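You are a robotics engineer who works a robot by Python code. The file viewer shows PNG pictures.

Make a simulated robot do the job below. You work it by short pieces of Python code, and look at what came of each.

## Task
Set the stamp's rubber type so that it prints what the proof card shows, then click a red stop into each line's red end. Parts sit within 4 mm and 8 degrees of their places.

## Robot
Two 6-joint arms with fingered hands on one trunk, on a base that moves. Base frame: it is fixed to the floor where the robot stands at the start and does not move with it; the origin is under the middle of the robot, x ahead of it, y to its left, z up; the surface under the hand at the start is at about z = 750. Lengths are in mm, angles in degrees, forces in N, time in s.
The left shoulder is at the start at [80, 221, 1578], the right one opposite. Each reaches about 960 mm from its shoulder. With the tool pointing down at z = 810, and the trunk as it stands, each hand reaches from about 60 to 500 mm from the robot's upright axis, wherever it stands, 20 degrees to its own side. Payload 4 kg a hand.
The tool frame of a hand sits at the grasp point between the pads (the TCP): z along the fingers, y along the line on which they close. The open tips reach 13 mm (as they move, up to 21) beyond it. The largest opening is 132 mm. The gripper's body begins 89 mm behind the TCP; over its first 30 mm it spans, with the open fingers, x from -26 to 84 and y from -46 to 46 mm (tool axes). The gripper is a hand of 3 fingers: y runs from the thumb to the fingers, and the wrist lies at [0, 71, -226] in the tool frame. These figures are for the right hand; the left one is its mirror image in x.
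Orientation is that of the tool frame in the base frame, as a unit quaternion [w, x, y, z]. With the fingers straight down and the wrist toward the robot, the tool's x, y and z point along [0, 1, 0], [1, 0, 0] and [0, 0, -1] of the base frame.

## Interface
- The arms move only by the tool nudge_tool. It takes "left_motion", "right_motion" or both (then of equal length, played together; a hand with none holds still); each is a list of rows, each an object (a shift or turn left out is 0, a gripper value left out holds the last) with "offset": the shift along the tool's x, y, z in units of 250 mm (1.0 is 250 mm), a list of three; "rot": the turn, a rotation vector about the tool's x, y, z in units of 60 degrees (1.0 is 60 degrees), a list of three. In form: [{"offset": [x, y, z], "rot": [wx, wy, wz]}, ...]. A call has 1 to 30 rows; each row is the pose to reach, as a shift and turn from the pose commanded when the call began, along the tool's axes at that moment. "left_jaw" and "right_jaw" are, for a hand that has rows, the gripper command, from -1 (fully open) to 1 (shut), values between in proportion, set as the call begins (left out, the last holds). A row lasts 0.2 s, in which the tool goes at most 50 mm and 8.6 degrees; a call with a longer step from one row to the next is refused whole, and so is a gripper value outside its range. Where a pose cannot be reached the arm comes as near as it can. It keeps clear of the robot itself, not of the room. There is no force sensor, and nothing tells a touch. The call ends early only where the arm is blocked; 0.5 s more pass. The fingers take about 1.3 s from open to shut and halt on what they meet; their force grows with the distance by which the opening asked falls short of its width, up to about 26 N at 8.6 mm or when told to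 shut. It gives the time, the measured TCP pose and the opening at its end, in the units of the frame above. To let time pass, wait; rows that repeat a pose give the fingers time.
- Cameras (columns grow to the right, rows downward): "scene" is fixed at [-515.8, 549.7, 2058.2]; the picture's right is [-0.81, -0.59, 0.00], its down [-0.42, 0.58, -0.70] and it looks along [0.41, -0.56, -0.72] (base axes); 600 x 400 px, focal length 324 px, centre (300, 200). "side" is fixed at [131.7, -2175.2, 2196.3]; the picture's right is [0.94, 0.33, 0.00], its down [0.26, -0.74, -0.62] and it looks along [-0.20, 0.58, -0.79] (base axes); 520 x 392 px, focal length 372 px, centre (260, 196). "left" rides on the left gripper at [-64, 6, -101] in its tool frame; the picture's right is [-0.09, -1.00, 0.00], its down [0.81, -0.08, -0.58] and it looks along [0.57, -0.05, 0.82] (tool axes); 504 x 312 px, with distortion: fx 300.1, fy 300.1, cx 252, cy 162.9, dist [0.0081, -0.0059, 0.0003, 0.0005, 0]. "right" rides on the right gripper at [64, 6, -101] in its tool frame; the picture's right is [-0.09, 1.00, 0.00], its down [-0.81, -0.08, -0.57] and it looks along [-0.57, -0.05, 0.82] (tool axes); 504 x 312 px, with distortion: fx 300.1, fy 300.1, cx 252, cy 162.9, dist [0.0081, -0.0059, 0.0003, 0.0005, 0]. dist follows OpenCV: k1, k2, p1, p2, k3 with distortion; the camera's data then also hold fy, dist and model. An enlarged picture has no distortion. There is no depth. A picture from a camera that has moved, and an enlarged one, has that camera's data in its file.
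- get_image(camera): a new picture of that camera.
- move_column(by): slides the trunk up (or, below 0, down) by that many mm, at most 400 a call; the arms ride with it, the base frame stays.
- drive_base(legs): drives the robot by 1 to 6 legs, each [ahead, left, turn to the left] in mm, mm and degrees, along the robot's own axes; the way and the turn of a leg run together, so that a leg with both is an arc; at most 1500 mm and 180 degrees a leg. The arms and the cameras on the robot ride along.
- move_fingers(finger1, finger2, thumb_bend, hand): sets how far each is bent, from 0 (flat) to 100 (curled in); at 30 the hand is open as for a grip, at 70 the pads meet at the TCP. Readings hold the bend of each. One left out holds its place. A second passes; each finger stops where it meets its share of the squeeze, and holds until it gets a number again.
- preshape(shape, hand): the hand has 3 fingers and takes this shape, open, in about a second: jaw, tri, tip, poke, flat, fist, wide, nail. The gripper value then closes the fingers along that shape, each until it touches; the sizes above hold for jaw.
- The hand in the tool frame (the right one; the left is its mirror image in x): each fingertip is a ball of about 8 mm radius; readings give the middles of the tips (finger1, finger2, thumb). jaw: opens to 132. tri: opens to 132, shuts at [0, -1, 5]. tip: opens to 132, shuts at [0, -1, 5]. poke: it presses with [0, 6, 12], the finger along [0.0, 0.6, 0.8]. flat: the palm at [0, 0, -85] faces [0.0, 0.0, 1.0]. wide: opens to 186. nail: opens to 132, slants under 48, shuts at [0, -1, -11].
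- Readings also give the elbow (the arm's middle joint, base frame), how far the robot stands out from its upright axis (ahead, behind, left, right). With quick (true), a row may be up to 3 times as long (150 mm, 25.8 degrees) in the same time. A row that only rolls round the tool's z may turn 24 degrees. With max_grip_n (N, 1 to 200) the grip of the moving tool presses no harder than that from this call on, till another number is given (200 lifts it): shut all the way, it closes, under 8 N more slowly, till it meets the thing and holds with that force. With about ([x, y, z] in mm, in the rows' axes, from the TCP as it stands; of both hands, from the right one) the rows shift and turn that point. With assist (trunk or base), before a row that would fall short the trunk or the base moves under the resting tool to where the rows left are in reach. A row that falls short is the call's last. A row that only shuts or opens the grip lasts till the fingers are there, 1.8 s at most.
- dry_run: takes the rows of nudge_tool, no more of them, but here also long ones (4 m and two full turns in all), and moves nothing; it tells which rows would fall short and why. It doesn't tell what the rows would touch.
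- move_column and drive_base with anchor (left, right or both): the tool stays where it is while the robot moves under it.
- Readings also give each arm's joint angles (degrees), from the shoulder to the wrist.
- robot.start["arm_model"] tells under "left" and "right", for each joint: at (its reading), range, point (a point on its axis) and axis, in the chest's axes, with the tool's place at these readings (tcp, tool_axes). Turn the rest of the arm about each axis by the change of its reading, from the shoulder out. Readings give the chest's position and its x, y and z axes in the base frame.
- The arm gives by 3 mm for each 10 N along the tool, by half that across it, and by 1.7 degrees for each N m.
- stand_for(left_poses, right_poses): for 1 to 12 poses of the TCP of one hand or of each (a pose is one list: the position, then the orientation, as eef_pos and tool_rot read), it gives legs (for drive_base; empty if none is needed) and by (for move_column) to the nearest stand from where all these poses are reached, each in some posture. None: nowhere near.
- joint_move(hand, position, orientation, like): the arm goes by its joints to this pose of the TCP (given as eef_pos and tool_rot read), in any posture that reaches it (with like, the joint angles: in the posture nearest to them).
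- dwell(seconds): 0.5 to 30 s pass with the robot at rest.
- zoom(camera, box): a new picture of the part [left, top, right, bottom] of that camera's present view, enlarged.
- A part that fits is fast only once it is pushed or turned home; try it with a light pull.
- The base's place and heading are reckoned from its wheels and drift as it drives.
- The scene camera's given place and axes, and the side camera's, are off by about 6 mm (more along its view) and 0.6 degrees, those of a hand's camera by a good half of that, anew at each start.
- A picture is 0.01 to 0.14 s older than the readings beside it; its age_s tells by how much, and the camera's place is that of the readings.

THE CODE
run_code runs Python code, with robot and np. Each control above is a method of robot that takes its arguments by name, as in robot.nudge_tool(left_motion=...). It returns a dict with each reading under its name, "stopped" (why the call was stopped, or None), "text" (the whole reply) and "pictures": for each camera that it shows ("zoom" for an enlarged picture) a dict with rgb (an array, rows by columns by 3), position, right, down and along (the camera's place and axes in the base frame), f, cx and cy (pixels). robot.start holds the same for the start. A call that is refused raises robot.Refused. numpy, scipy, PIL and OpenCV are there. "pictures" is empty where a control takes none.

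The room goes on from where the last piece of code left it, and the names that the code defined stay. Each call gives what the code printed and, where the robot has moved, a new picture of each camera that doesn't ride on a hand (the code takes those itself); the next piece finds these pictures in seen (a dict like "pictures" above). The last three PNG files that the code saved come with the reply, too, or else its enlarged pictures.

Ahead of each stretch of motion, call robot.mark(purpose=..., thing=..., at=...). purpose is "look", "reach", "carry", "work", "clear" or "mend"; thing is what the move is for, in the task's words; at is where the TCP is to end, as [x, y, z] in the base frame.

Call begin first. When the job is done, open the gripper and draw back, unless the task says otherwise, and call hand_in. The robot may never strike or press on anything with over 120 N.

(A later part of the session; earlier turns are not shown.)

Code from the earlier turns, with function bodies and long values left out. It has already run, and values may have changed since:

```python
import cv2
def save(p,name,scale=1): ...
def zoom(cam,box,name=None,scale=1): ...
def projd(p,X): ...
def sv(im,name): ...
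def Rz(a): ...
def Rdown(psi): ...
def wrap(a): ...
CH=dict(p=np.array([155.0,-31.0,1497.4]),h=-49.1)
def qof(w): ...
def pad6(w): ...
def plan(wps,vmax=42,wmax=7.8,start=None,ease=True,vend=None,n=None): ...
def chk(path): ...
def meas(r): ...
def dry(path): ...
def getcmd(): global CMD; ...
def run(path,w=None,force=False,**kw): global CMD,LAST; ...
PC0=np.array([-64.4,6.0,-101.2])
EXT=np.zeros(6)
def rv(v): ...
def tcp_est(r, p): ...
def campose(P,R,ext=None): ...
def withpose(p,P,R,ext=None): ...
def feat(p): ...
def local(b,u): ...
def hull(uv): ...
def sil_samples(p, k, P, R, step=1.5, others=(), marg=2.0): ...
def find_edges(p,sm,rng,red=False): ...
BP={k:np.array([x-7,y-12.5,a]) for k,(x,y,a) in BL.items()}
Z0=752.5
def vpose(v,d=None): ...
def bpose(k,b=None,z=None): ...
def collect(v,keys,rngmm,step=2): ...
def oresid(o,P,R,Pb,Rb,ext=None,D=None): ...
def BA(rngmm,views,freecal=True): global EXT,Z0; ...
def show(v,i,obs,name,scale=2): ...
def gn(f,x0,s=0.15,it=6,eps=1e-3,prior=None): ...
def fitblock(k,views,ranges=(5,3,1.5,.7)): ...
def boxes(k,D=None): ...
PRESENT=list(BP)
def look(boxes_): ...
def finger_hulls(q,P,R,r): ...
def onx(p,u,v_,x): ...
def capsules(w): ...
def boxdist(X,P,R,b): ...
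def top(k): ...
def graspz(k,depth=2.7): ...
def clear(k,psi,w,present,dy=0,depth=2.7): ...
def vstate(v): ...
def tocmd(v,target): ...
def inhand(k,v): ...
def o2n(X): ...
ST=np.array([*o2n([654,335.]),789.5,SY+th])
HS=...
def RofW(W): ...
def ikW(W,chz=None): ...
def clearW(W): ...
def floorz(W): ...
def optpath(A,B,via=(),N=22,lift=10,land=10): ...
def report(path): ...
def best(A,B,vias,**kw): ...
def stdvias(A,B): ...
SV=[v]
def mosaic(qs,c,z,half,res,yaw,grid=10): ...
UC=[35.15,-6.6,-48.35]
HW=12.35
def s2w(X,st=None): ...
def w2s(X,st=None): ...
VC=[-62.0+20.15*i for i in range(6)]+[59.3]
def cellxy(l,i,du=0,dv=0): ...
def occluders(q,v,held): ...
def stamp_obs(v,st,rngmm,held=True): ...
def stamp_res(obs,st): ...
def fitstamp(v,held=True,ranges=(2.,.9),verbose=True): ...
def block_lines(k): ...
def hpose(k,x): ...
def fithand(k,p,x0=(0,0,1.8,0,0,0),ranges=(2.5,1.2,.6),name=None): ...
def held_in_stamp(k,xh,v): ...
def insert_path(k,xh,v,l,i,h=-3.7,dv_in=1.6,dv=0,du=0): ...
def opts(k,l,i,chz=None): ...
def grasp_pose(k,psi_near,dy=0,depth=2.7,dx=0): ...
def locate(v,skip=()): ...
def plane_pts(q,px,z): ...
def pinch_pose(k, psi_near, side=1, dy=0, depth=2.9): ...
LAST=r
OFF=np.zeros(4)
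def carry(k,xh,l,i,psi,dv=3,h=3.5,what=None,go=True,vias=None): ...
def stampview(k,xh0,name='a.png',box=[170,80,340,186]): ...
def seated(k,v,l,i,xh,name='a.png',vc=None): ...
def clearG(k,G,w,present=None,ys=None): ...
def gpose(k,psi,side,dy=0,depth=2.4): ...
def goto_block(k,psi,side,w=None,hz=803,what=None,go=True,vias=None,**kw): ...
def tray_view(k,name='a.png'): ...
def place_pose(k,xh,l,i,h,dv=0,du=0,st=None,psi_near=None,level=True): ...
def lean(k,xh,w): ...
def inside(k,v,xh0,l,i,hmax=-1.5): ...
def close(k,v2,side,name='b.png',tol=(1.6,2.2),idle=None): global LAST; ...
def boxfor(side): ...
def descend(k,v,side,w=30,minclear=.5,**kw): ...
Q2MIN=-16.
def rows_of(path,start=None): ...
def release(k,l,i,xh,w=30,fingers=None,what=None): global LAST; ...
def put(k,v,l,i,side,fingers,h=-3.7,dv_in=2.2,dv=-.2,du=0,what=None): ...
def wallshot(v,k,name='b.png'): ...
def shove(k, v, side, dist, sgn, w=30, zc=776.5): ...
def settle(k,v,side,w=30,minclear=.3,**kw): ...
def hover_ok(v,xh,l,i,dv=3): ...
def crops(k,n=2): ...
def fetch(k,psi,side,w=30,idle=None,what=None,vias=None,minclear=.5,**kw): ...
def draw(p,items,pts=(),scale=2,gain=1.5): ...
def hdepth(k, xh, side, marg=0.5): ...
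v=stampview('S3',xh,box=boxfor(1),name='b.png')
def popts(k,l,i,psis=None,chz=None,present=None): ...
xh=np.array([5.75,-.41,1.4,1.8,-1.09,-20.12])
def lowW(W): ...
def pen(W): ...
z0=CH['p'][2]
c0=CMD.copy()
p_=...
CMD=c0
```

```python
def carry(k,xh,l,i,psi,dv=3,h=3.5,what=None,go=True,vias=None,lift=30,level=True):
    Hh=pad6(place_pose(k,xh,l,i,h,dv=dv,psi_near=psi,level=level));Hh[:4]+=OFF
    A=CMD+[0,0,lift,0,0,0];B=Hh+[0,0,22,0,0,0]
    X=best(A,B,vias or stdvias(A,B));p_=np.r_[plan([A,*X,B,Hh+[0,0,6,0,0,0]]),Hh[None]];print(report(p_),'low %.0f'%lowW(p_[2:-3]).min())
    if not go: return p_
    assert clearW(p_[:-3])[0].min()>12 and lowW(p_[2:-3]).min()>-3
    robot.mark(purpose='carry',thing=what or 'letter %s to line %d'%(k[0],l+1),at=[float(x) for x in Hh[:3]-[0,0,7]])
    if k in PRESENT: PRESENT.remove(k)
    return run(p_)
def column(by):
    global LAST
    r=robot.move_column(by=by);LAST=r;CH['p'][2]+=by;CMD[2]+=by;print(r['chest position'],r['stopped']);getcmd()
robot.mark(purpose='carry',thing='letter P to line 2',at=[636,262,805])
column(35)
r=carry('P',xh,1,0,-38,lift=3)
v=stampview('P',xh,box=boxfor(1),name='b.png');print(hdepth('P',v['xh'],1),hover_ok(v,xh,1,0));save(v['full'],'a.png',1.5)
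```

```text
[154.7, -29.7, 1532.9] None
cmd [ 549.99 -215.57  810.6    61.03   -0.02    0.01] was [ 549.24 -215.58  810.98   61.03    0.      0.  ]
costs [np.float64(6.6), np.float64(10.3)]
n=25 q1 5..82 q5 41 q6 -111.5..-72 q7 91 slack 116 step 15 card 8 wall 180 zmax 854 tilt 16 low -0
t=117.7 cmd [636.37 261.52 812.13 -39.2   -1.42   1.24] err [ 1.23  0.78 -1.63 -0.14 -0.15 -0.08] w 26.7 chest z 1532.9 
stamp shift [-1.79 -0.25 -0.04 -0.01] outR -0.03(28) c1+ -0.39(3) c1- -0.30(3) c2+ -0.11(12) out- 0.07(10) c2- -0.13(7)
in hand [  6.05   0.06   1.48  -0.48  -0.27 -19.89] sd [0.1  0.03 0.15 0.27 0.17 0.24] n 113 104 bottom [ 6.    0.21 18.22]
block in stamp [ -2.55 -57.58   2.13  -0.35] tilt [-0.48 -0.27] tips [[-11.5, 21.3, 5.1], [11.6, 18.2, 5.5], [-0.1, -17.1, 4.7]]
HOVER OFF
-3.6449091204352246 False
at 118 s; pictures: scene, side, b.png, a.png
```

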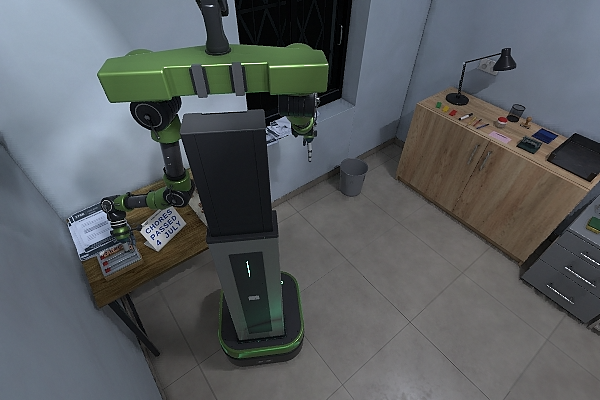

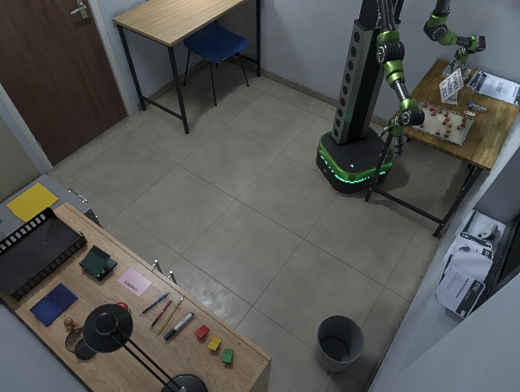

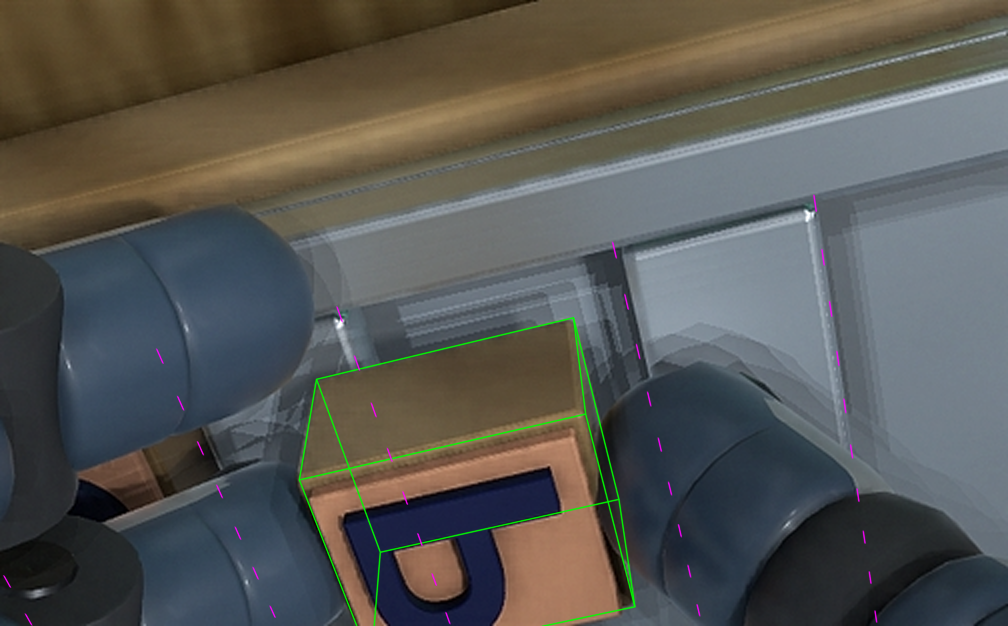

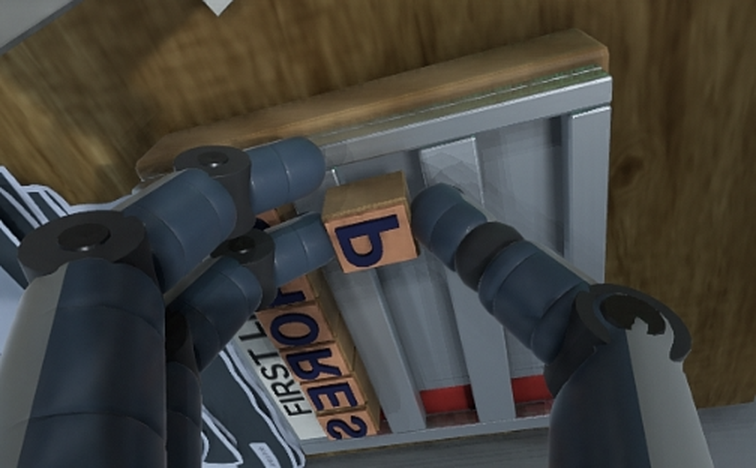

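```python
def stampview(k,xh0,name='a.png',box=[170,80,340,186]):
    v=look([box,[150,0,360,130],[0,0,230,143],[274,0,504,143],[160,160,400,309]])
    fitstamp(v,True,ranges=(2.5,1.4,.9));xh=fithand(k,v['z'][0],xh0,(2,1,.5))
    c=np.array(xh[:3])-(PC0+EXT[3:]);xh[:3]+=c/c[2]*(xh0[2]-xh[2])*(1 if abs(xh0[2]-xh[2])<1.3 else 0);v['xh']=xh
    if name:
        zz=zoom('left',[135,60,375,209]);q=withpose(zz,*vpose(v));P,R=vpose(v);Ph,Rh=hpose(k,xh)
        im=draw(q,[(k,R@Ph+P,R@Rh)],gain=1.25)
        for l in range(3):
            for a in (-1,1):
                for t in np.arange(-72.5,69,5):
                    uv=projd(q,s2w([[UC[l]+a*HW,t,0],[UC[l]+a*HW,t+1.5,0]],v['st']))*2-.5
                    if np.abs(uv).max()<3000: cv2.line(im,tuple((uv[0]*16).astype(int)),tuple((uv[1]*16).astype(int)),(255,0,255),1,cv2.LINE_AA,4)
        sv(im,name)
    SV.append(v);v['b']=held_in_stamp(k,xh,v);print('block in stamp',v['b'],'tilt',xh[3:5],'tips',v['r']['left_fingertips']);return v
v=stampview('P',xh,box=boxfor(1),name=None);xh=v['xh']
T_=tocmd(v,place_pose('P',xh,1,0,1.8,dv=2,st=v['st']));print(T_-CMD)
r=run(plan([T_],vmax=4,wmax=2))
v=stampview('P',xh,box=boxfor(1),name='b.png');print('aim',UC[1],VC[0]+2,1.8)
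```

```text
stamp shift [-1.95 -0.15 -0.26  0.  ] outR -0.02(28) c1+ -0.01(17) c1- -0.06(26) c2+ 0.00(14) out- 0.15(10) c2- -0.04(7) out+ 0.09(2) lab+ -0.21(12) labL -0.44(1) outL 0.05(28) c0- -0.11(3) red1 -0.82(4) tF -0.64(1) tR -0.44(1)
in hand [  6.03   0.04   1.46  -0.54  -0.19 -19.93] sd [0.1  0.03 0.15 0.27 0.17 0.24] n 115 99 bottom [ 6.    0.21 18.2 ]
block in stamp [ -2.4  -57.67   2.36  -0.32] tilt [-0.54 -0.19] tips [[-11.5, 21.3, 5.1], [11.6, 18.2, 5.5], [-0.1, -17.1, 4.7]]
[-4.11 -0.9  -0.43  0.32  1.42 -1.24]
t=118.9 cmd [632.26 260.62 811.7  -38.88   0.     0.  ] err [ 0.14  0.38 -0.5  -0.04 -0.15  0.05] w 26.7 chest z 1532.9 
stamp shift [-2.08 -0.45  0.46 -0.  ] outR -0.10(24) c1+ 0.06(21) c1- -0.13(27) c2+ 0.22(14) out- 0.04(9) c2- -0.09(6) out+ -0.82(5) lab+ -0.02(12) labL -0.05(1) outL 0.44(25) c0- -0.00(3) red1 -0.59(4) tF -0.39(1) tR -0.23(1)
in hand [  6.06   0.04   1.54  -0.51  -0.17 -19.96] sd [0.1  0.03 0.15 0.27 0.17 0.23] n 114 101 bottom [ 6.04  0.19 18.28]
block in stamp [ -7.82 -60.87   2.22   0.13] tilt [-0.51 -0.17] tips [[-11.5, 21.3, 5.1], [11.6, 18.2, 5.5], [-0.1, -17.1, 4.7]]
aim -6.6 -60.0 1.8
at 119 s; pictures: scene, side, b.png
```

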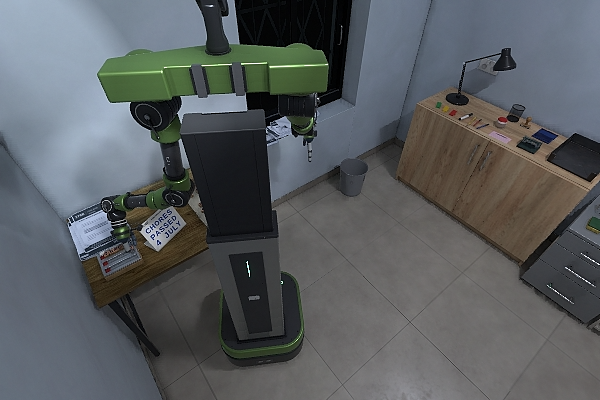

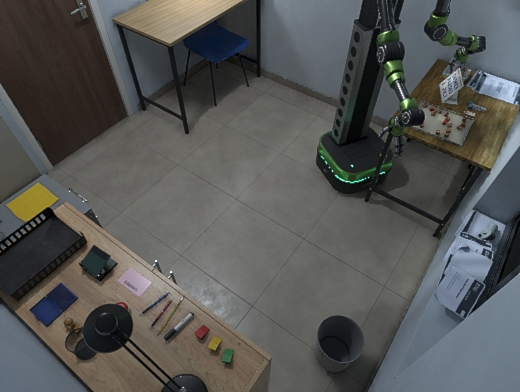

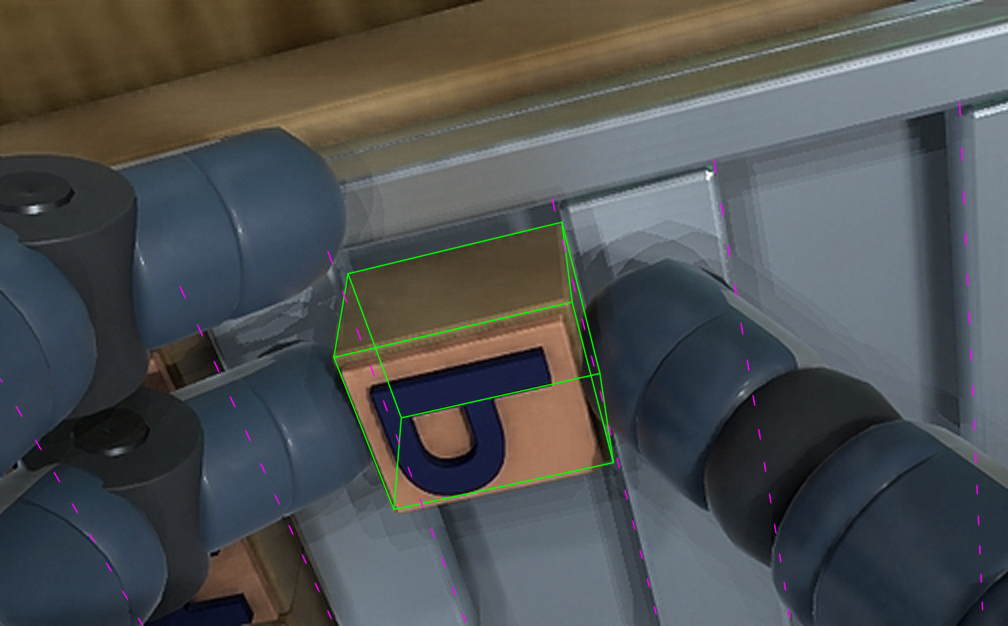

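```python
b=put('P',v,1,0,1,dict(thumb_bend=61),h=-3.0,dv_in=1.2,dv=.2,du=.15)
```

```text
t=120.2 cmd [633.29 259.29 806.49 -39.01  -0.    -0.  ] err [ 0.41 -0.39 -0.99  0.09 -0.15  0.05] w 26.7 chest z 1532.9 
stamp shift [-0.82 -0.71  0.34 -0.06] outR -0.00(21) c1+ -0.03(17) c1- -0.18(30) c2+ 0.11(11) out- -0.07(8) c2- -0.22(5) out+ 0.60(1) lab+ 0.26(12) c0- -0.02(2) red1 -0.05(4) tF 0.31(1) tR 0.41(1)
in hand [  6.31   0.01   1.83  -0.94   0.68 -19.56] sd [0.12 0.03 0.19 0.32 0.29 0.29] n 113 76 bottom [ 6.56  0.24 18.56]
block in stamp [ -6.33 -61.37  -2.78  -0.24] tilt [-0.94  0.68] tips [[-11.5, 21.3, 5.1], [11.6, 18.2, 5.5], [-0.1, -17.1, 4.7]]
inside [ -6.33 -61.37  -2.78  -0.24] aim -6.6 -62.0
[[-11.5, 21.3, 5.1], [11.6, 18.2, 5.5], [-0.3, -25.3, 5.2]] [61.0, 64.0, 61.0]
in hand [  6.7   -1.36   5.4   -2.52   0.92 -20.59] sd [0.17 0.04 0.23 0.4  0.37 0.33] n 82 68 bottom [ 7.09 -0.69 22.12]
seated P [ -6.65 -60.25  -6.64   0.76] tilt [-2.52  0.92] | on the floor: [ -6.54 -59.82  -7.3    0.76] aim -6.6 -62.0
at 121 s; pictures: scene, side, a.png
```

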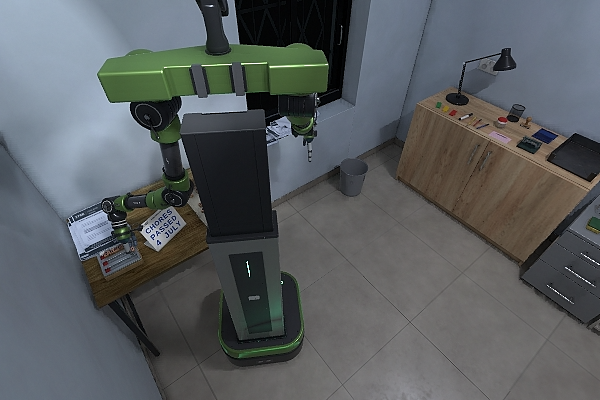

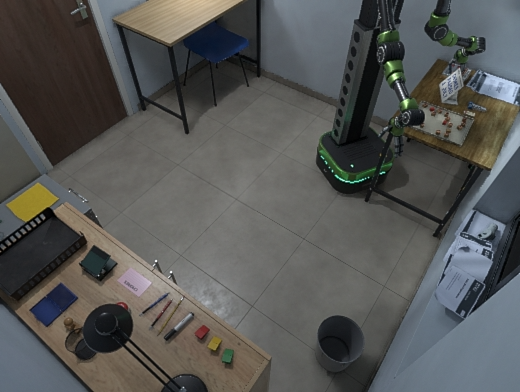

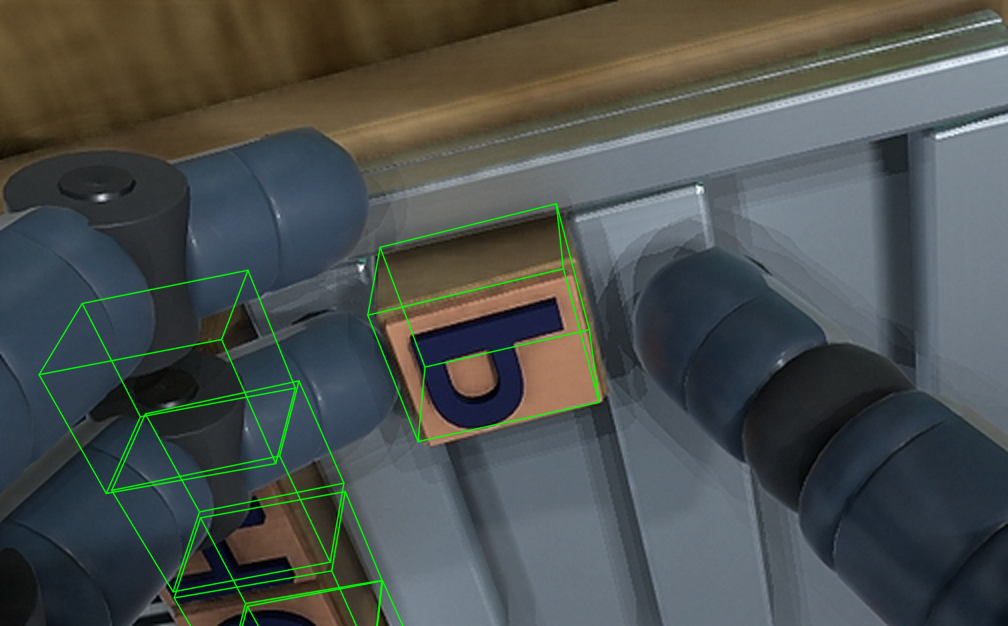

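```python
GZ=777.0
def goto_block(k,psi,side,w=None,hz=803,what=None,go=True,vias=None,**kw):
    G=gpose(k,psi,side,**kw);Hh=G.copy();Hh[2]=hz
    A=CMD.copy();A[2]=max(A[2]+10,830)
    X=best(A,Hh+[0,0,10,0,0,0],vias or stdvias(A,Hh));p_=np.r_[[CMD+[0,0,6,0,0,0]],plan([A,*X,Hh+[0,0,10,0,0,0],Hh],start=CMD+[0,0,6,0,0,0])];print(report(p_),'low %.0f'%lowW(p_[3:-3]).min())
    if not go: return p_
    assert clearW(p_[3:])[0].min()>12 and lowW(p_[3:-3]).min()>-5
    robot.mark(purpose='reach',thing=what or 'letter %s in the tray'%k[0],at=[float(x) for x in G[:3]])
    return run(p_,w=w)
def descend(k,v,side,w=30,minclear=.5,**kw):
    G0=gpose(k,CMD[3],side,**kw);c=clearG(k,G0,w);print('clearance',c);assert min(x[0] for x in c)>minclear
    G=tocmd(v,G0);G[2]=G0[2]+.1+.35*(G[2]-G0[2]);p_=plan([np.r_[G[:2],CMD[2]-10,G[3:]],G],vmax=10);r=run(p_,w=w)
    v2=look([boxfor(side)]);b0=BP[k].copy();want=Rdown(G0[3]).T@(np.r_[b0[:2],Z0+top(k)]-G0[:3])
    x=fithand(k,v2['z'][0],np.r_[want,0,0,-18.7*side]);c=x[:3]-(PC0+EXT[3:]);x[:3]+=c/c[2]*(want[2]-x[2])*.4
    v2['ih']=(x[:3],x[5]);v2['want']=want;v2['n']=99 if np.abs(x[3:5]).max()<3 and abs(x[5]+18.7*side)<4 else 0;print('before closing',x,'want',want)
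    return v2
xh=fetch('A',67,1)
```

```text
[ 476.07 -290.16  776.91   66.96    0.      0.  ] [(49.3, 'wall', 7.3), (28.6, 'r3', 3.7), (4.5, 'wall', 4.4)]
costs [np.float64(7.6), np.float64(9.9)]
n=26 q1 -16..84 q5 39 q6 -111.6..-52 q7 115 slack 113 step 16 card 6 wall 173 zmax 845 tilt 17 low -0
t=127.1 cmd [ 476.07 -290.16  803.     66.96    0.      0.  ] err [-1.47 -0.74 -1.1  -0.16 -0.2   0.16] w 33.3 chest z 1533.4 
located [-0.01  0.03  0.1   1.18 -0.63  0.8 ] sd [0.13 0.08 0.22] n 90 73 ['A', 'E2', 'r3']
A edges 78 moved [-0.03 -0.02  0.37] at [ 470.28 -288.17  -93.97]
clearance [(49.4, 'wall', 7.3), (28.4, 'r3', 3.7), (4.5, 'wall', 4.4)]
t=128.5 cmd [ 476.06 -288.96  776.98   67.49    0.      0.  ] err [-1.06 -1.64  0.92 -0.44 -0.22  0.05] w 29.9 chest z 1533.4 
in hand [  5.36  -0.04   2.07   0.34  -0.18 -18.58] sd [0.09 0.03 0.14 0.3  0.17 0.23] n 115 103 bottom [ 5.29 -0.12 18.81]
before closing [  5.45  -0.04   2.2    0.34  -0.18 -18.58] want [ 6.1 -0.4  2.4]
[[-11.5, 21.3, 5.1], [11.9, 18.0, 5.6], [-0.4, -18.0, 4.8]] [61.0, 64.0, 66.0]
in hand [  5.03   0.11   1.84   0.03  -0.11 -19.92] sd [0.09 0.02 0.14 0.27 0.17 0.21] n 115 104 bottom [ 5.    0.1  18.58]
at 130 s; pictures: scene, side, a.png, b.png
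```

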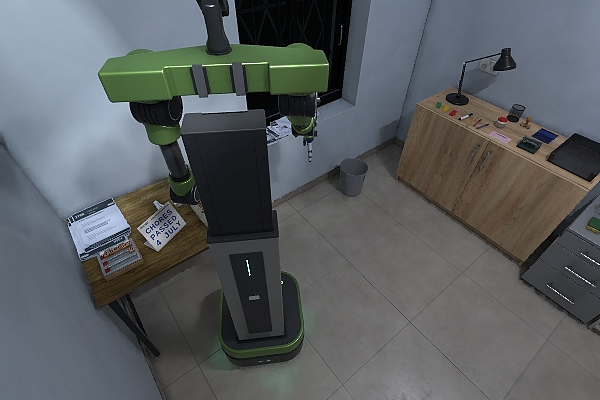

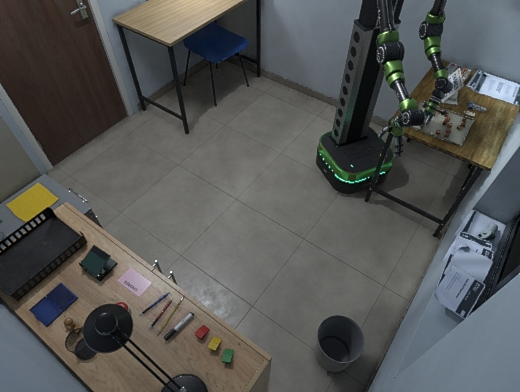

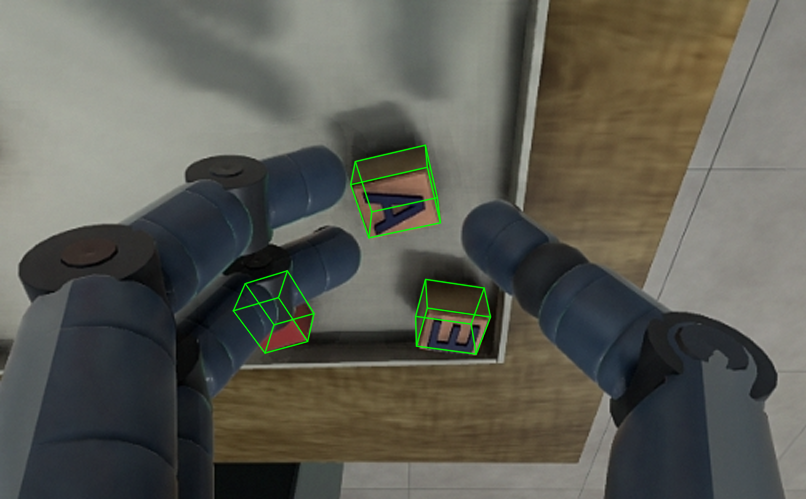

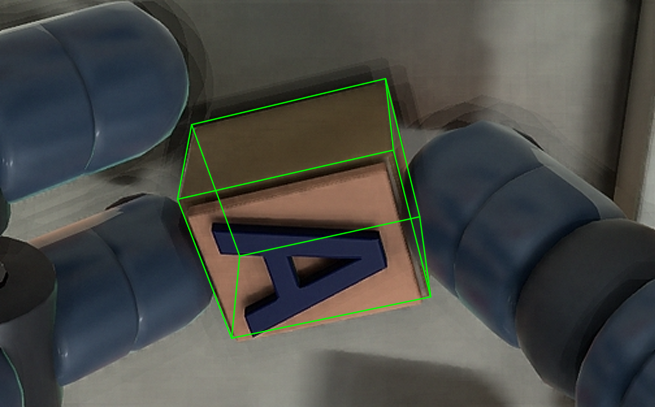

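```python
r=carry('A',xh,1,1,142,dv=4.5)
v=stampview('A',xh,box=boxfor(1),name='b.png');h=hdepth('A',v['xh'],1);print(h)
if hover_ok(v,xh,1,1,4.5) and abs(v['b'][0]-UC[1])<1.6: b=put('A',v,1,1,1,dict(finger2=60),h=max(min(h,-2.6),-3.3),dv_in=3.3,dv=-.3,du=.15)
```

```text
costs [np.float64(3.2), np.float64(3.7)]
n=21 q1 -16..100 q5 41 q6 -100.6..-51 q7 116 slack 111 step 8 card 24 wall 104 zmax 956 tilt 5 low 21
t=134.6 cmd [650.06 290.63 812.9  140.99   0.    -0.  ] err [-0.76 -0.03 -1.4  -0.17  0.1   0.05] w 26.3 chest z 1532.5 
stamp shift [ 0.81  0.49  0.2  -0.01] outR 0.72(9) c2+ 0.06(13) c1+ -0.03(1) c1- 0.52(14) out- -0.12(10) c2- -0.29(9) out+ 0.73(5) lab+ 0.53(14) lab- -0.20(10) tE -0.12(2) tN -0.17(2) tL -0.62(2)
in hand [  5.12   0.07   1.98   1.44  -0.2  -20.72] sd [0.12 0.03 0.2  0.3  0.17 0.23] n 95 93 bottom [ 4.99 -0.33 18.72]
block in stamp [ -7.52 -37.58   1.97   0.7 ] tilt [ 1.44 -0.2 ] tips [[-11.5, 21.3, 5.1], [11.9, 18.0, 5.6], [0.2, -17.5, 5.0]]
-4.738987190465052
hover ok
t=135.9 cmd [650.03 285.73 807.61 140.3   -1.23   0.41] err [-1.13  0.37 -1.41  0.11  0.17 -0.02] w 26.1 chest z 1532.5 
stamp shift [ 0.18 -0.5  -0.53 -0.06] outR 0.10(10) c2+ 0.71(10) c1+ 0.26(9) c1- -0.04(14) out- 0.15(9) c2- 0.10(9) out+ -0.23(14) lab+ -0.18(4) lab- 0.01(4) tE -0.14(2) tN -0.04(2) tL -0.34(2)
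in hand [  5.21   0.36   1.97   1.26  -1.62 -20.9 ] sd [0.12 0.03 0.21 0.32 0.18 0.24] n 91 88 bottom [ 4.69  0.09 18.7 ]
block in stamp [ -5.75 -41.04  -2.04   0.4 ] tilt [ 1.26 -1.62] tips [[-11.5, 21.3, 5.1], [11.9, 18.0, 5.6], [0.2, -17.5, 5.0]]
inside [ -5.75 -41.04  -2.04   0.4 ] aim -6.6 -41.85
[[-11.5, 21.3, 5.1], [11.5, 22.6, 6.1], [0.2, -17.5, 5.0]] [61.0, 60.0, 66.0]
in hand [  5.87   1.97   5.87   2.93  -0.9  -20.21] sd [0.1  0.03 0.17 0.35 0.18 0.23] n 107 102 bottom [ 5.46  1.17 22.59]
seated A [ -7.01 -41.68  -6.06  -0.34] tilt [ 2.93 -0.9 ] | on the floor: [ -7.28 -42.45  -7.3   -0.34] aim -6.6 -41.85
at 137 s; pictures: scene, side, b.png, a.png
```

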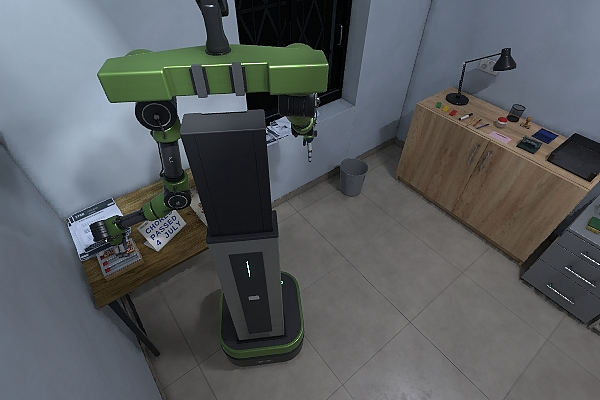

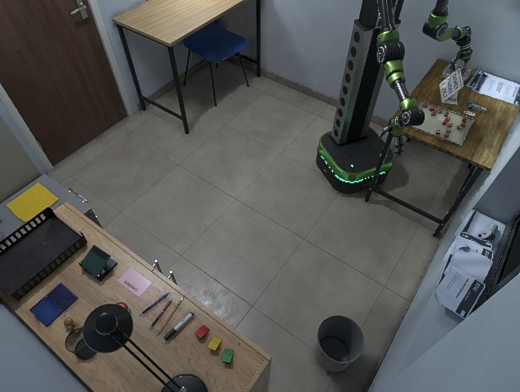

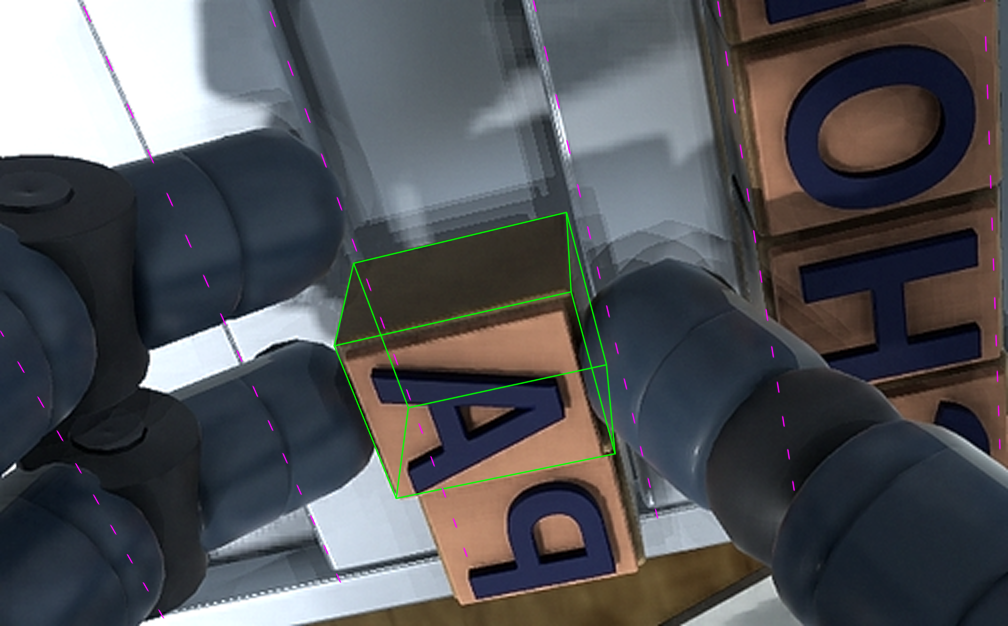

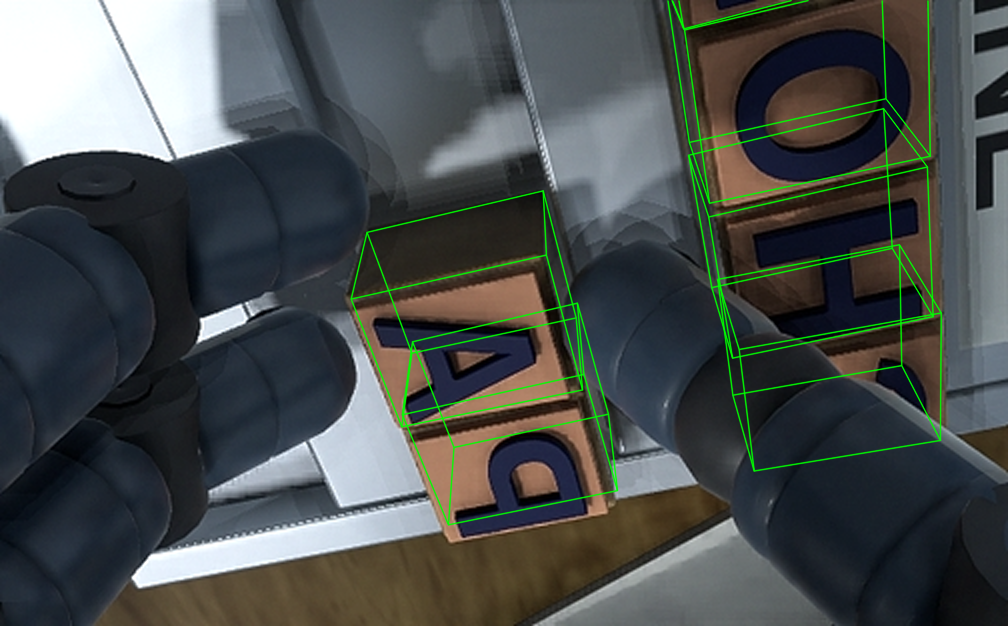

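```python
TL=[None]
def fitstamp(v,held=True,ranges=(2.,.9),verbose=True):
    st=ST.copy();psi=v['cmd'][3];l=int(np.argmin([abs(w2s(v['P'])[0]-u) for u in UC]));bias={}
    if abs(wrap(psi-142))<8: bias={'c%d+'%l:.25,'c%d-'%l:.14,'c%d+'%(l+1):.6,'c%d-'%(l+1):-.1}
    for g_ in ranges:
        obs=stamp_obs(v,st,g_,held)
        w=np.array([1. if o[0][:2]=='c%d'%l else (.35 if o[0] in('out+','outL','outR') or (o[0][:3]=='lab' and l>0) else .6) for o in obs]);bb=np.array([bias.get(o[0],0) for o in obs])
        st,r_,sd=gn(lambda x:(stamp_res(obs,x)-bb)*w,ST,s=.25,prior=[.6,.6,.1,.03])
    r_=stamp_res(obs,st)-bb
    if verbose:
        print('stamp shift',np.r_[(st[:3]-ST[:3])@Rz(ST[3]),st[3]-ST[3]],' '.join('%s %.2f(%d)'%(n,np.median([x for x,o in zip(r_,obs) if o[0]==n]),sum(o[0]==n for o in obs)) for n in dict.fromkeys(o[0] for o in obs)))
    v['st']=st;return st
for vv in SV[-3:-1]: fitstamp(vv,True,(2.5,1.4,.9));print(held_in_stamp('A',vv['xh'],vv))
xh=fetch('S2',57,1,dy=1.2)
```

```text
stamp shift [ 0.22  0.32 -0.13 -0.02] outR 0.61(9) c1+ -0.64(11) c2+ -0.08(13) c1- 0.80(4) out- 0.24(10) c2- 0.20(9) lab- -0.44(3) tE -0.14(2) tN -0.13(2) tL -0.57(2)
[ -6.92 -37.41   2.3    0.71]
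stamp shift [ 0.14 -0.33 -0.13 -0.02] outR 0.31(10) c2+ -0.18(2) c1+ 0.10(9) c1- -0.05(9) out- 0.48(9) out+ -0.41(14) lab+ -0.34(4) lab- -0.09(4) tE -0.18(2) tN -0.08(2) tL -0.43(2)
[ -5.74 -41.21  -2.44   0.36]
[ 611.82 -144.53  776.91   57.06    0.      0.  ] [(16.2, 'wall', 8.0), (10.6, 'wall', 4.9), (1.0, 'J', 3.3)]
costs [np.float64(2.4), np.float64(2.7)]
n=17 q1 22..99 q5 41 q6 -102.4..-80 q7 94 slack 114 step 8 card 21 wall 109 zmax 955 tilt 2 low 54
t=140.7 cmd [ 611.82 -144.53  803.     57.06    0.      0.  ] err [-0.42 -0.67  1.6   0.2   0.22 -0.06] w 26.0 chest z 1532.4 
located [ 0.04  0.09  0.02 -0.55 -0.72  0.72] sd [0.05 0.05 0.1 ] n 243 235 ['4', 'D', 'F', 'J', 'S2', 'r2']
S2 edges 91 moved [-0.   -0.03 -0.03] at [ 605.83 -142.58 -104.27]
clearance [(16.2, 'wall', 8.0), (10.7, 'wall', 4.9), (1.0, 'J', 3.3)]
t=142.1 cmd [ 612.55 -143.14  776.22   56.82    0.      0.  ] err [ 0.35 -0.36  0.28 -0.07  0.11 -0.03] w 29.6 chest z 1532.4 
in hand [  5.18  -1.95   2.44   0.4   -0.43 -19.05] sd [0.09 0.03 0.15 0.29 0.17 0.23] n 115 115 bottom [ 5.03 -2.04 19.18]
before closing [  5.17  -1.95   2.42   0.4   -0.43 -19.05] want [ 6.1 -1.6  2.4]
[[-11.5, 21.3, 5.1], [11.7, 18.7, 5.2], [-0.7, -16.8, 4.8]] [61.0, 63.0, 67.0]
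in hand [  5.25   1.1    2.17   0.79  -0.46 -20.43] sd [0.09 0.02 0.15 0.32 0.17 0.24] n 114 106 bottom [ 5.07  0.9  18.91]
at 143 s; pictures: scene, side, a.png, b.png
```

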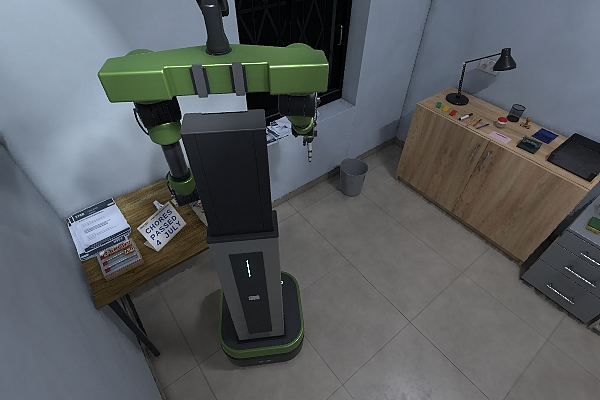

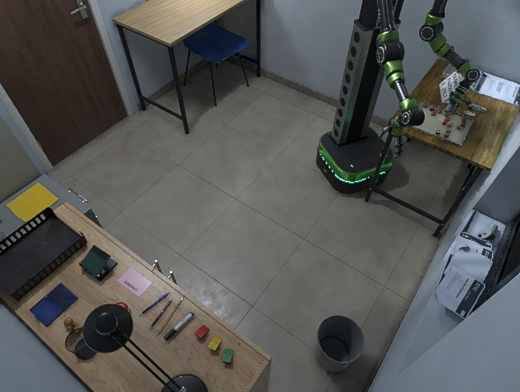

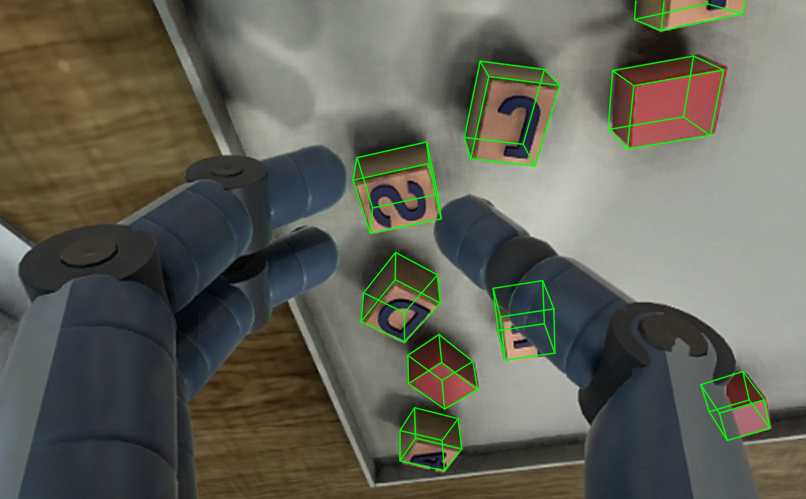

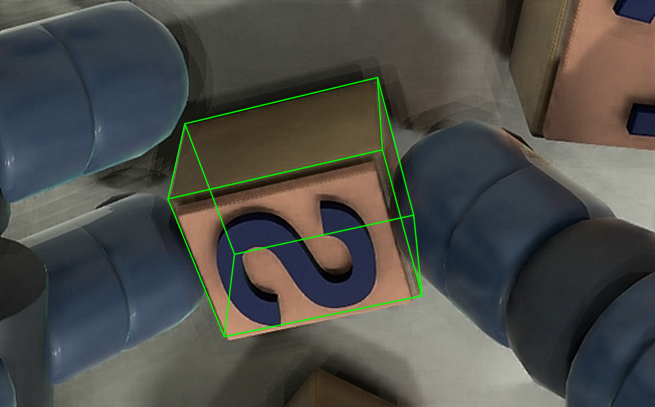

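```python
def deliver(k,xh,l,i,psi,side,fingers,dvh=3.3,dv_in=2.4,dv=-.3,du=0.,hmin=-3.3,what=None,**kw):
    global v
    r=carry(k,xh,l,i,psi,dv=dvh,what=what,**kw)
    v=stampview(k,xh,box=boxfor(side),name='b.png');h=hdepth(k,v['xh'],side);print('h',h)
    if hover_ok(v,xh,l,i,dvh) and abs(v['b'][0]-UC[l])<1.7: return put(k,v,l,i,side,fingers,h=max(min(h,-2.6),hmin),dv_in=dv_in,dv=dv,du=du,what=what)
b=deliver('S2',xh,1,2,142,1,dict(finger2=60))
```

```text
costs [np.float64(2.4), np.float64(2.8)]
n=18 q1 22..101 q5 41 q6 -102.1..-80 q7 94 slack 101 step 9 card 21 wall 85 zmax 954 tilt 2 low 19
t=147.6 cmd [656.93 308.03 813.17 140.48   0.    -0.  ] err [-1.43  1.27 -1.07  0.08  0.05 -0.1 ] w 25.2 chest z 1533.2 
stamp shift [-0.46 -0.32 -0.12 -0.01] c1+ -0.05(10) c2+ 0.10(15) c1- -0.14(10) out- 0.15(10) c2- 0.20(10) out+ -0.11(14) lab+ -0.09(4) tE -0.21(2) tN -0.11(2) tL -0.41(2) outR 0.24(13)
in hand [  5.28   1.05   2.34   1.82  -0.41 -20.67] sd [0.12 0.03 0.2  0.31 0.17 0.23] n 97 92 bottom [ 5.07  0.55 19.07]
block in stamp [ -7.17 -17.57   3.01   0.29] tilt [ 1.82 -0.41] tips [[-11.5, 21.3, 5.1], [11.7, 18.7, 5.2], [-0.3, -16.0, 5.1]]
h -4.835266827352456
hover ok
t=149.0 cmd [656.59 303.49 806.77 140.19  -1.54   0.66] err [ 0.81  0.41  0.83 -0.25  0.17  0.1 ] w 25.3 chest z 1533.2 
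stamp shift [ 0.   -0.99  0.02 -0.01] c2+ 0.10(15) c1+ 0.10(9) c1- -0.14(16) out- 0.05(9) c2- 0.15(9) out+ 0.10(14) lab+ 0.10(5) lab- -0.75(2) tE -0.18(2) tN -0.00(2) tL -0.25(2) outR 0.05(13)
in hand [  5.27   1.26   2.4    1.67  -0.65 -20.97] sd [0.09 0.02 0.15 0.29 0.17 0.22] n 111 109 bottom [ 5.    0.81 19.13]
block in stamp [ -5.61 -21.11  -2.21   0.08] tilt [ 1.67 -0.65] tips [[-11.5, 21.3, 5.1], [11.7, 18.7, 5.2], [-0.3, -16.0, 5.1]]
inside [ -5.61 -21.11  -2.21   0.08] aim -6.6 -21.700000000000003
[[-11.5, 21.3, 5.1], [13.1, 22.8, 6.0], [-0.3, -16.0, 5.1]] [61.0, 60.0, 67.0]
in hand [  5.88   2.96   5.5    3.8   -1.11 -20.36] sd [0.1  0.02 0.17 0.3  0.17 0.21] n 112 102 bottom [ 5.37  1.93 22.2 ]
seated S2 [ -6.75 -21.45  -5.65  -0.53] tilt [ 3.8  -1.11] | on the floor: [ -7.15 -22.48  -7.29  -0.53] aim -6.6 -21.700000000000003
at 150 s; pictures: scene, side, b.png, a.png
```

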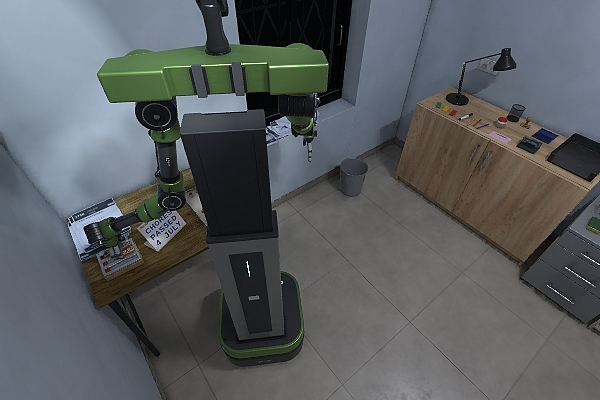

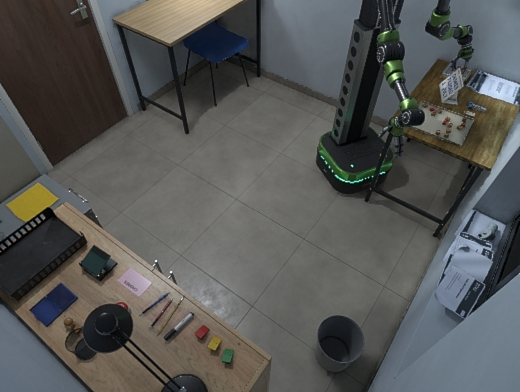

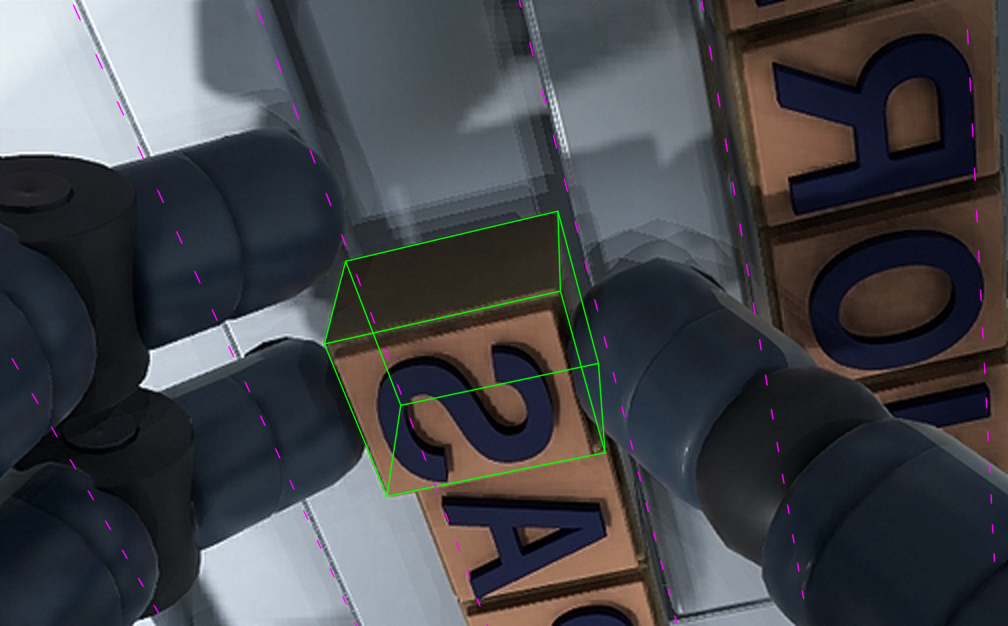

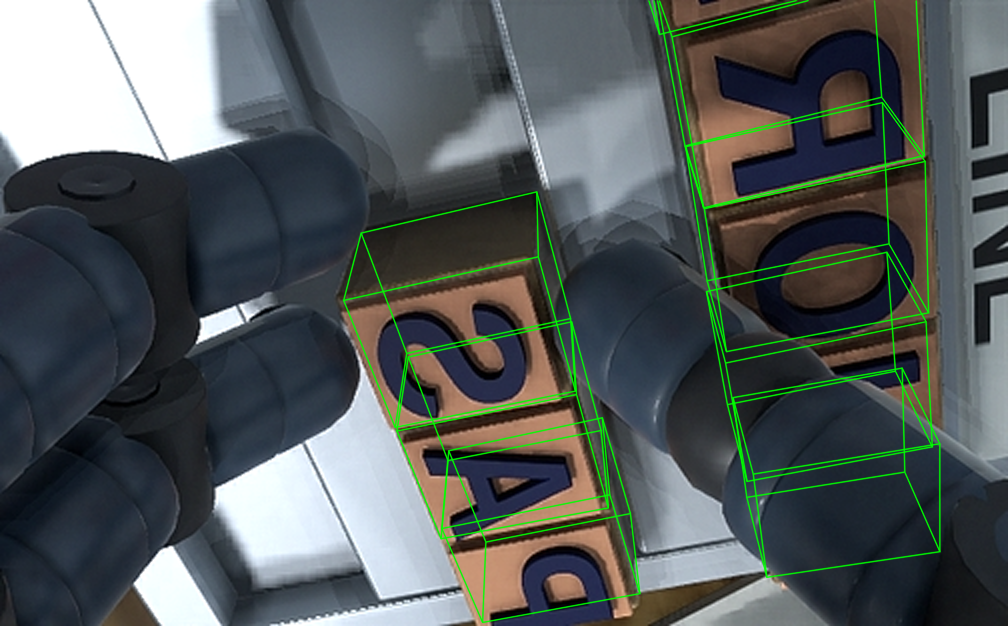

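```python
for w_,dy in ((30,2.6),(28.5,2.),(28,1.5)): print(w_,dy,clearG('S1',gpose('S1',16,-1,dy=dy),w_))
xh=fetch('S1',16,-1,w=28.5,dy=2.1,minclear=.4)
```

```text
30 2.6 [(23.1, '_', 6.2), (-0.7, '_', 8.9), (0.8, 'L', 1.9)]
28.5 2.0 [(23.2, '_', 4.9), (-0.3, '_', 8.0), (0.9, 'L', 1.8)]
28 1.5 [(23.3, '_', 4.2), (-0.1, '_', 7.5), (0.7, 'L', 2.0)]
[ 607.32 -324.9   776.91   15.71    0.      0.  ] [(23.2, '_', 5.0), (-0.4, '_', 8.1), (1.0, 'L', 1.7)]
Traceback (most recent call last):
  File "code80", line 3, in <module>
    xh=fetch('S1',16,-1,w=28.5,dy=2.1,minclear=.4)
  File "code66", line 4, in fetch
    G=gpose(k,psi,side,**kw);c=clearG(k,G,w);print(G,c);assert min(x[0] for x in c)>minclear
                                                               ^^^^^^^^^^^^^^^^^^^^^^^^^^^^^
AssertionError
at 150 s; pictures: none, as the robot has not moved
```

```python
def gpose(k,psi,side,dy=0,depth=2.4,dx=0):
    G=pad6(pinch_pose(k,psi,side,dy,depth) if side else grasp_pose(k,psi,dy,depth));G[:3]+=Rdown(G[3])@[dx,0,0];return G
for dx in (-1.3,-1.8): print(clearG('S1',gpose('S1',16,-1,dy=2.1,dx=dx),28.5))
xh=fetch('S1',16,-1,w=28.5,dy=2.1,dx=-1.3,minclear=.3)
```

```text
[(24.5, '_', 5.4), (0.9, '_', 7.1), (1.4, 'L', 1.3)]
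[(25.0, '_', 5.6), (1.3, '_', 6.7), (1.5, 'L', 1.1)]
[ 607.67 -326.15  776.91   15.71    0.      0.  ] [(24.5, '_', 5.4), (0.9, '_', 7.1), (1.4, 'L', 1.3)]
costs [np.float64(4.5), np.float64(5.0)]
n=21 q1 -1..100 q5 40 q6 -106.2..-80 q7 88 slack 28 step 12 card 24 wall 89 zmax 956 tilt 2 low 38
t=154.5 cmd [ 607.67 -326.15  803.     15.71    0.      0.  ] err [-2.87  1.55  1.1   0.13  0.07  0.09] w 25.1 chest z 1532.5 
located [-0.01 -0.07 -0.08  1.06  0.02  0.23] sd [0.06 0.05 0.13] n 263 249 ['7', 'D', 'F', 'J', 'L', 'S1', '_', 'r1']
S1 edges 83 moved [ 0.07 -0.03 -0.07] at [ 606.64 -331.48   -3.05]
clearance [(24.5, '_', 5.4), (0.9, '_', 7.1), (1.4, 'L', 1.3)]
t=156.4 cmd [ 609.29 -326.63  776.44   15.62    0.      0.  ] err [-0.49 -1.47  0.76  0.23  0.25 -0.05] w 28.0 chest z 1532.5 
in hand [-3.86 -1.8   1.49 -0.12 -0.2  18.46] sd [0.08 0.03 0.15 0.27 0.16 0.2 ] n 115 98 bottom [-3.92 -1.77 18.23]
before closing [-3.65 -1.82  1.86 -0.12 -0.2  18.46] want [-4.8 -2.5  2.4]
[[-12.0, 19.2, 6.5], [12.2, 22.5, 5.8], [0.5, -16.0, 4.6]] [63.0, 61.0, 67.0]
in hand [-4.41  2.35  0.65  0.6   0.02 18.68] sd [0.08 0.03 0.14 0.38 0.17 0.24] n 110 88 bottom [-4.38  2.18 17.39]
at 158 s; pictures: scene, side, a.png, b.png
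```

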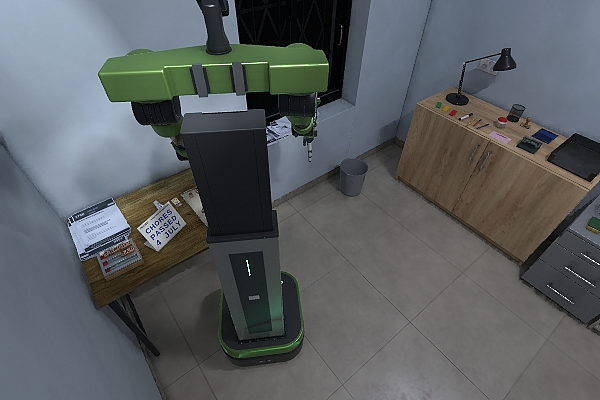

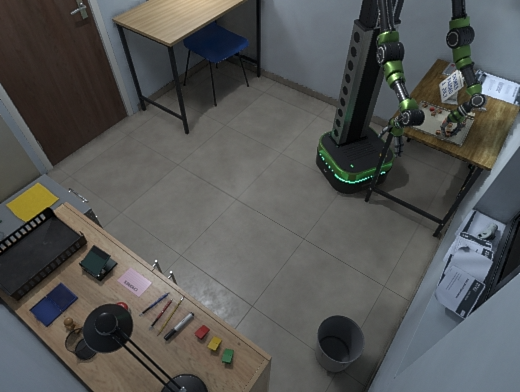

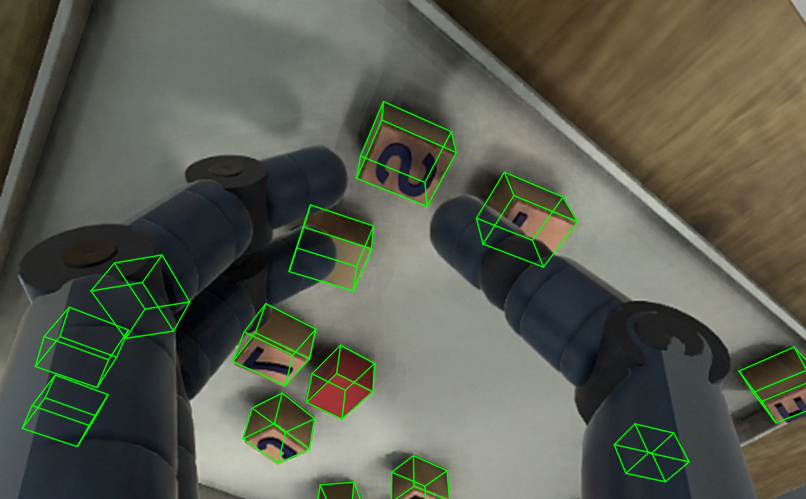

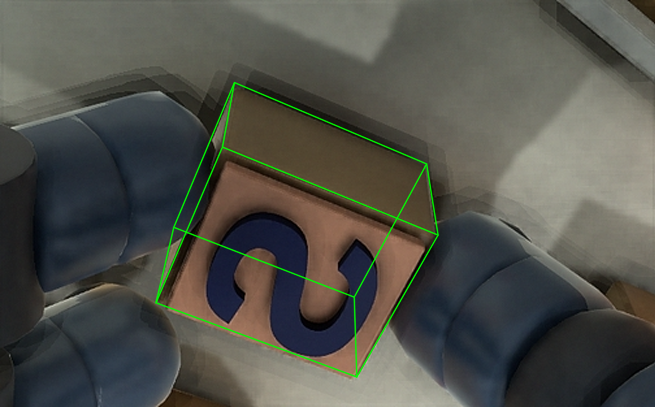

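```python
OFF_A=np.r_[Rz(ST[3])@[-2.3,-.3,.8],0];OFF=OFF_A.copy()
r=carry('S1',xh,1,3,0,dv=3.3)
v=stampview('S1',xh,box=boxfor(-1),name='b.png');print(hdepth('S1',v['xh'],-1),hover_ok(v,xh,1,3),'aim',UC[1],VC[3]+3.3)
```

```text
costs [np.float64(5.7), np.float64(8.2)]
n=23 q1 -1..88 q5 36 q6 -111.5..-84 q7 65 slack 21 step 14 card 21 wall 75 zmax 849 tilt 16 low -0
t=163.4 cmd [655.13 328.09 813.02  -0.4    0.     0.  ] err [ 1.47  0.71  0.78 -0.09  0.08  0.08] w 22.3 chest z 1533.0 
stamp shift [-0.32 -0.05  0.   -0.01] c2+ 0.52(35) out+ -0.40(11) lab+ -0.30(11) tL -0.52(2) out- -0.12(21) c2- -0.14(21) outL 0.35(19) c1- 0.01(5) red1 -0.67(2) red2 -0.50(4)
in hand [-3.29  2.81  2.21  2.15 -0.32 18.46] sd [0.08 0.03 0.15 0.27 0.16 0.21] n 112 109 bottom [-3.28  2.17 18.94]
block in stamp [-7.5   2.31  5.44  0.13] tilt [ 2.15 -0.32] tips [[-12.0, 19.2, 6.5], [12.2, 22.5, 5.8], [0.5, -16.0, 4.6]]
hover ok
-4.003703420941639 True aim -6.6 1.7499999999999956
at 163 s; pictures: scene, side, b.png
```

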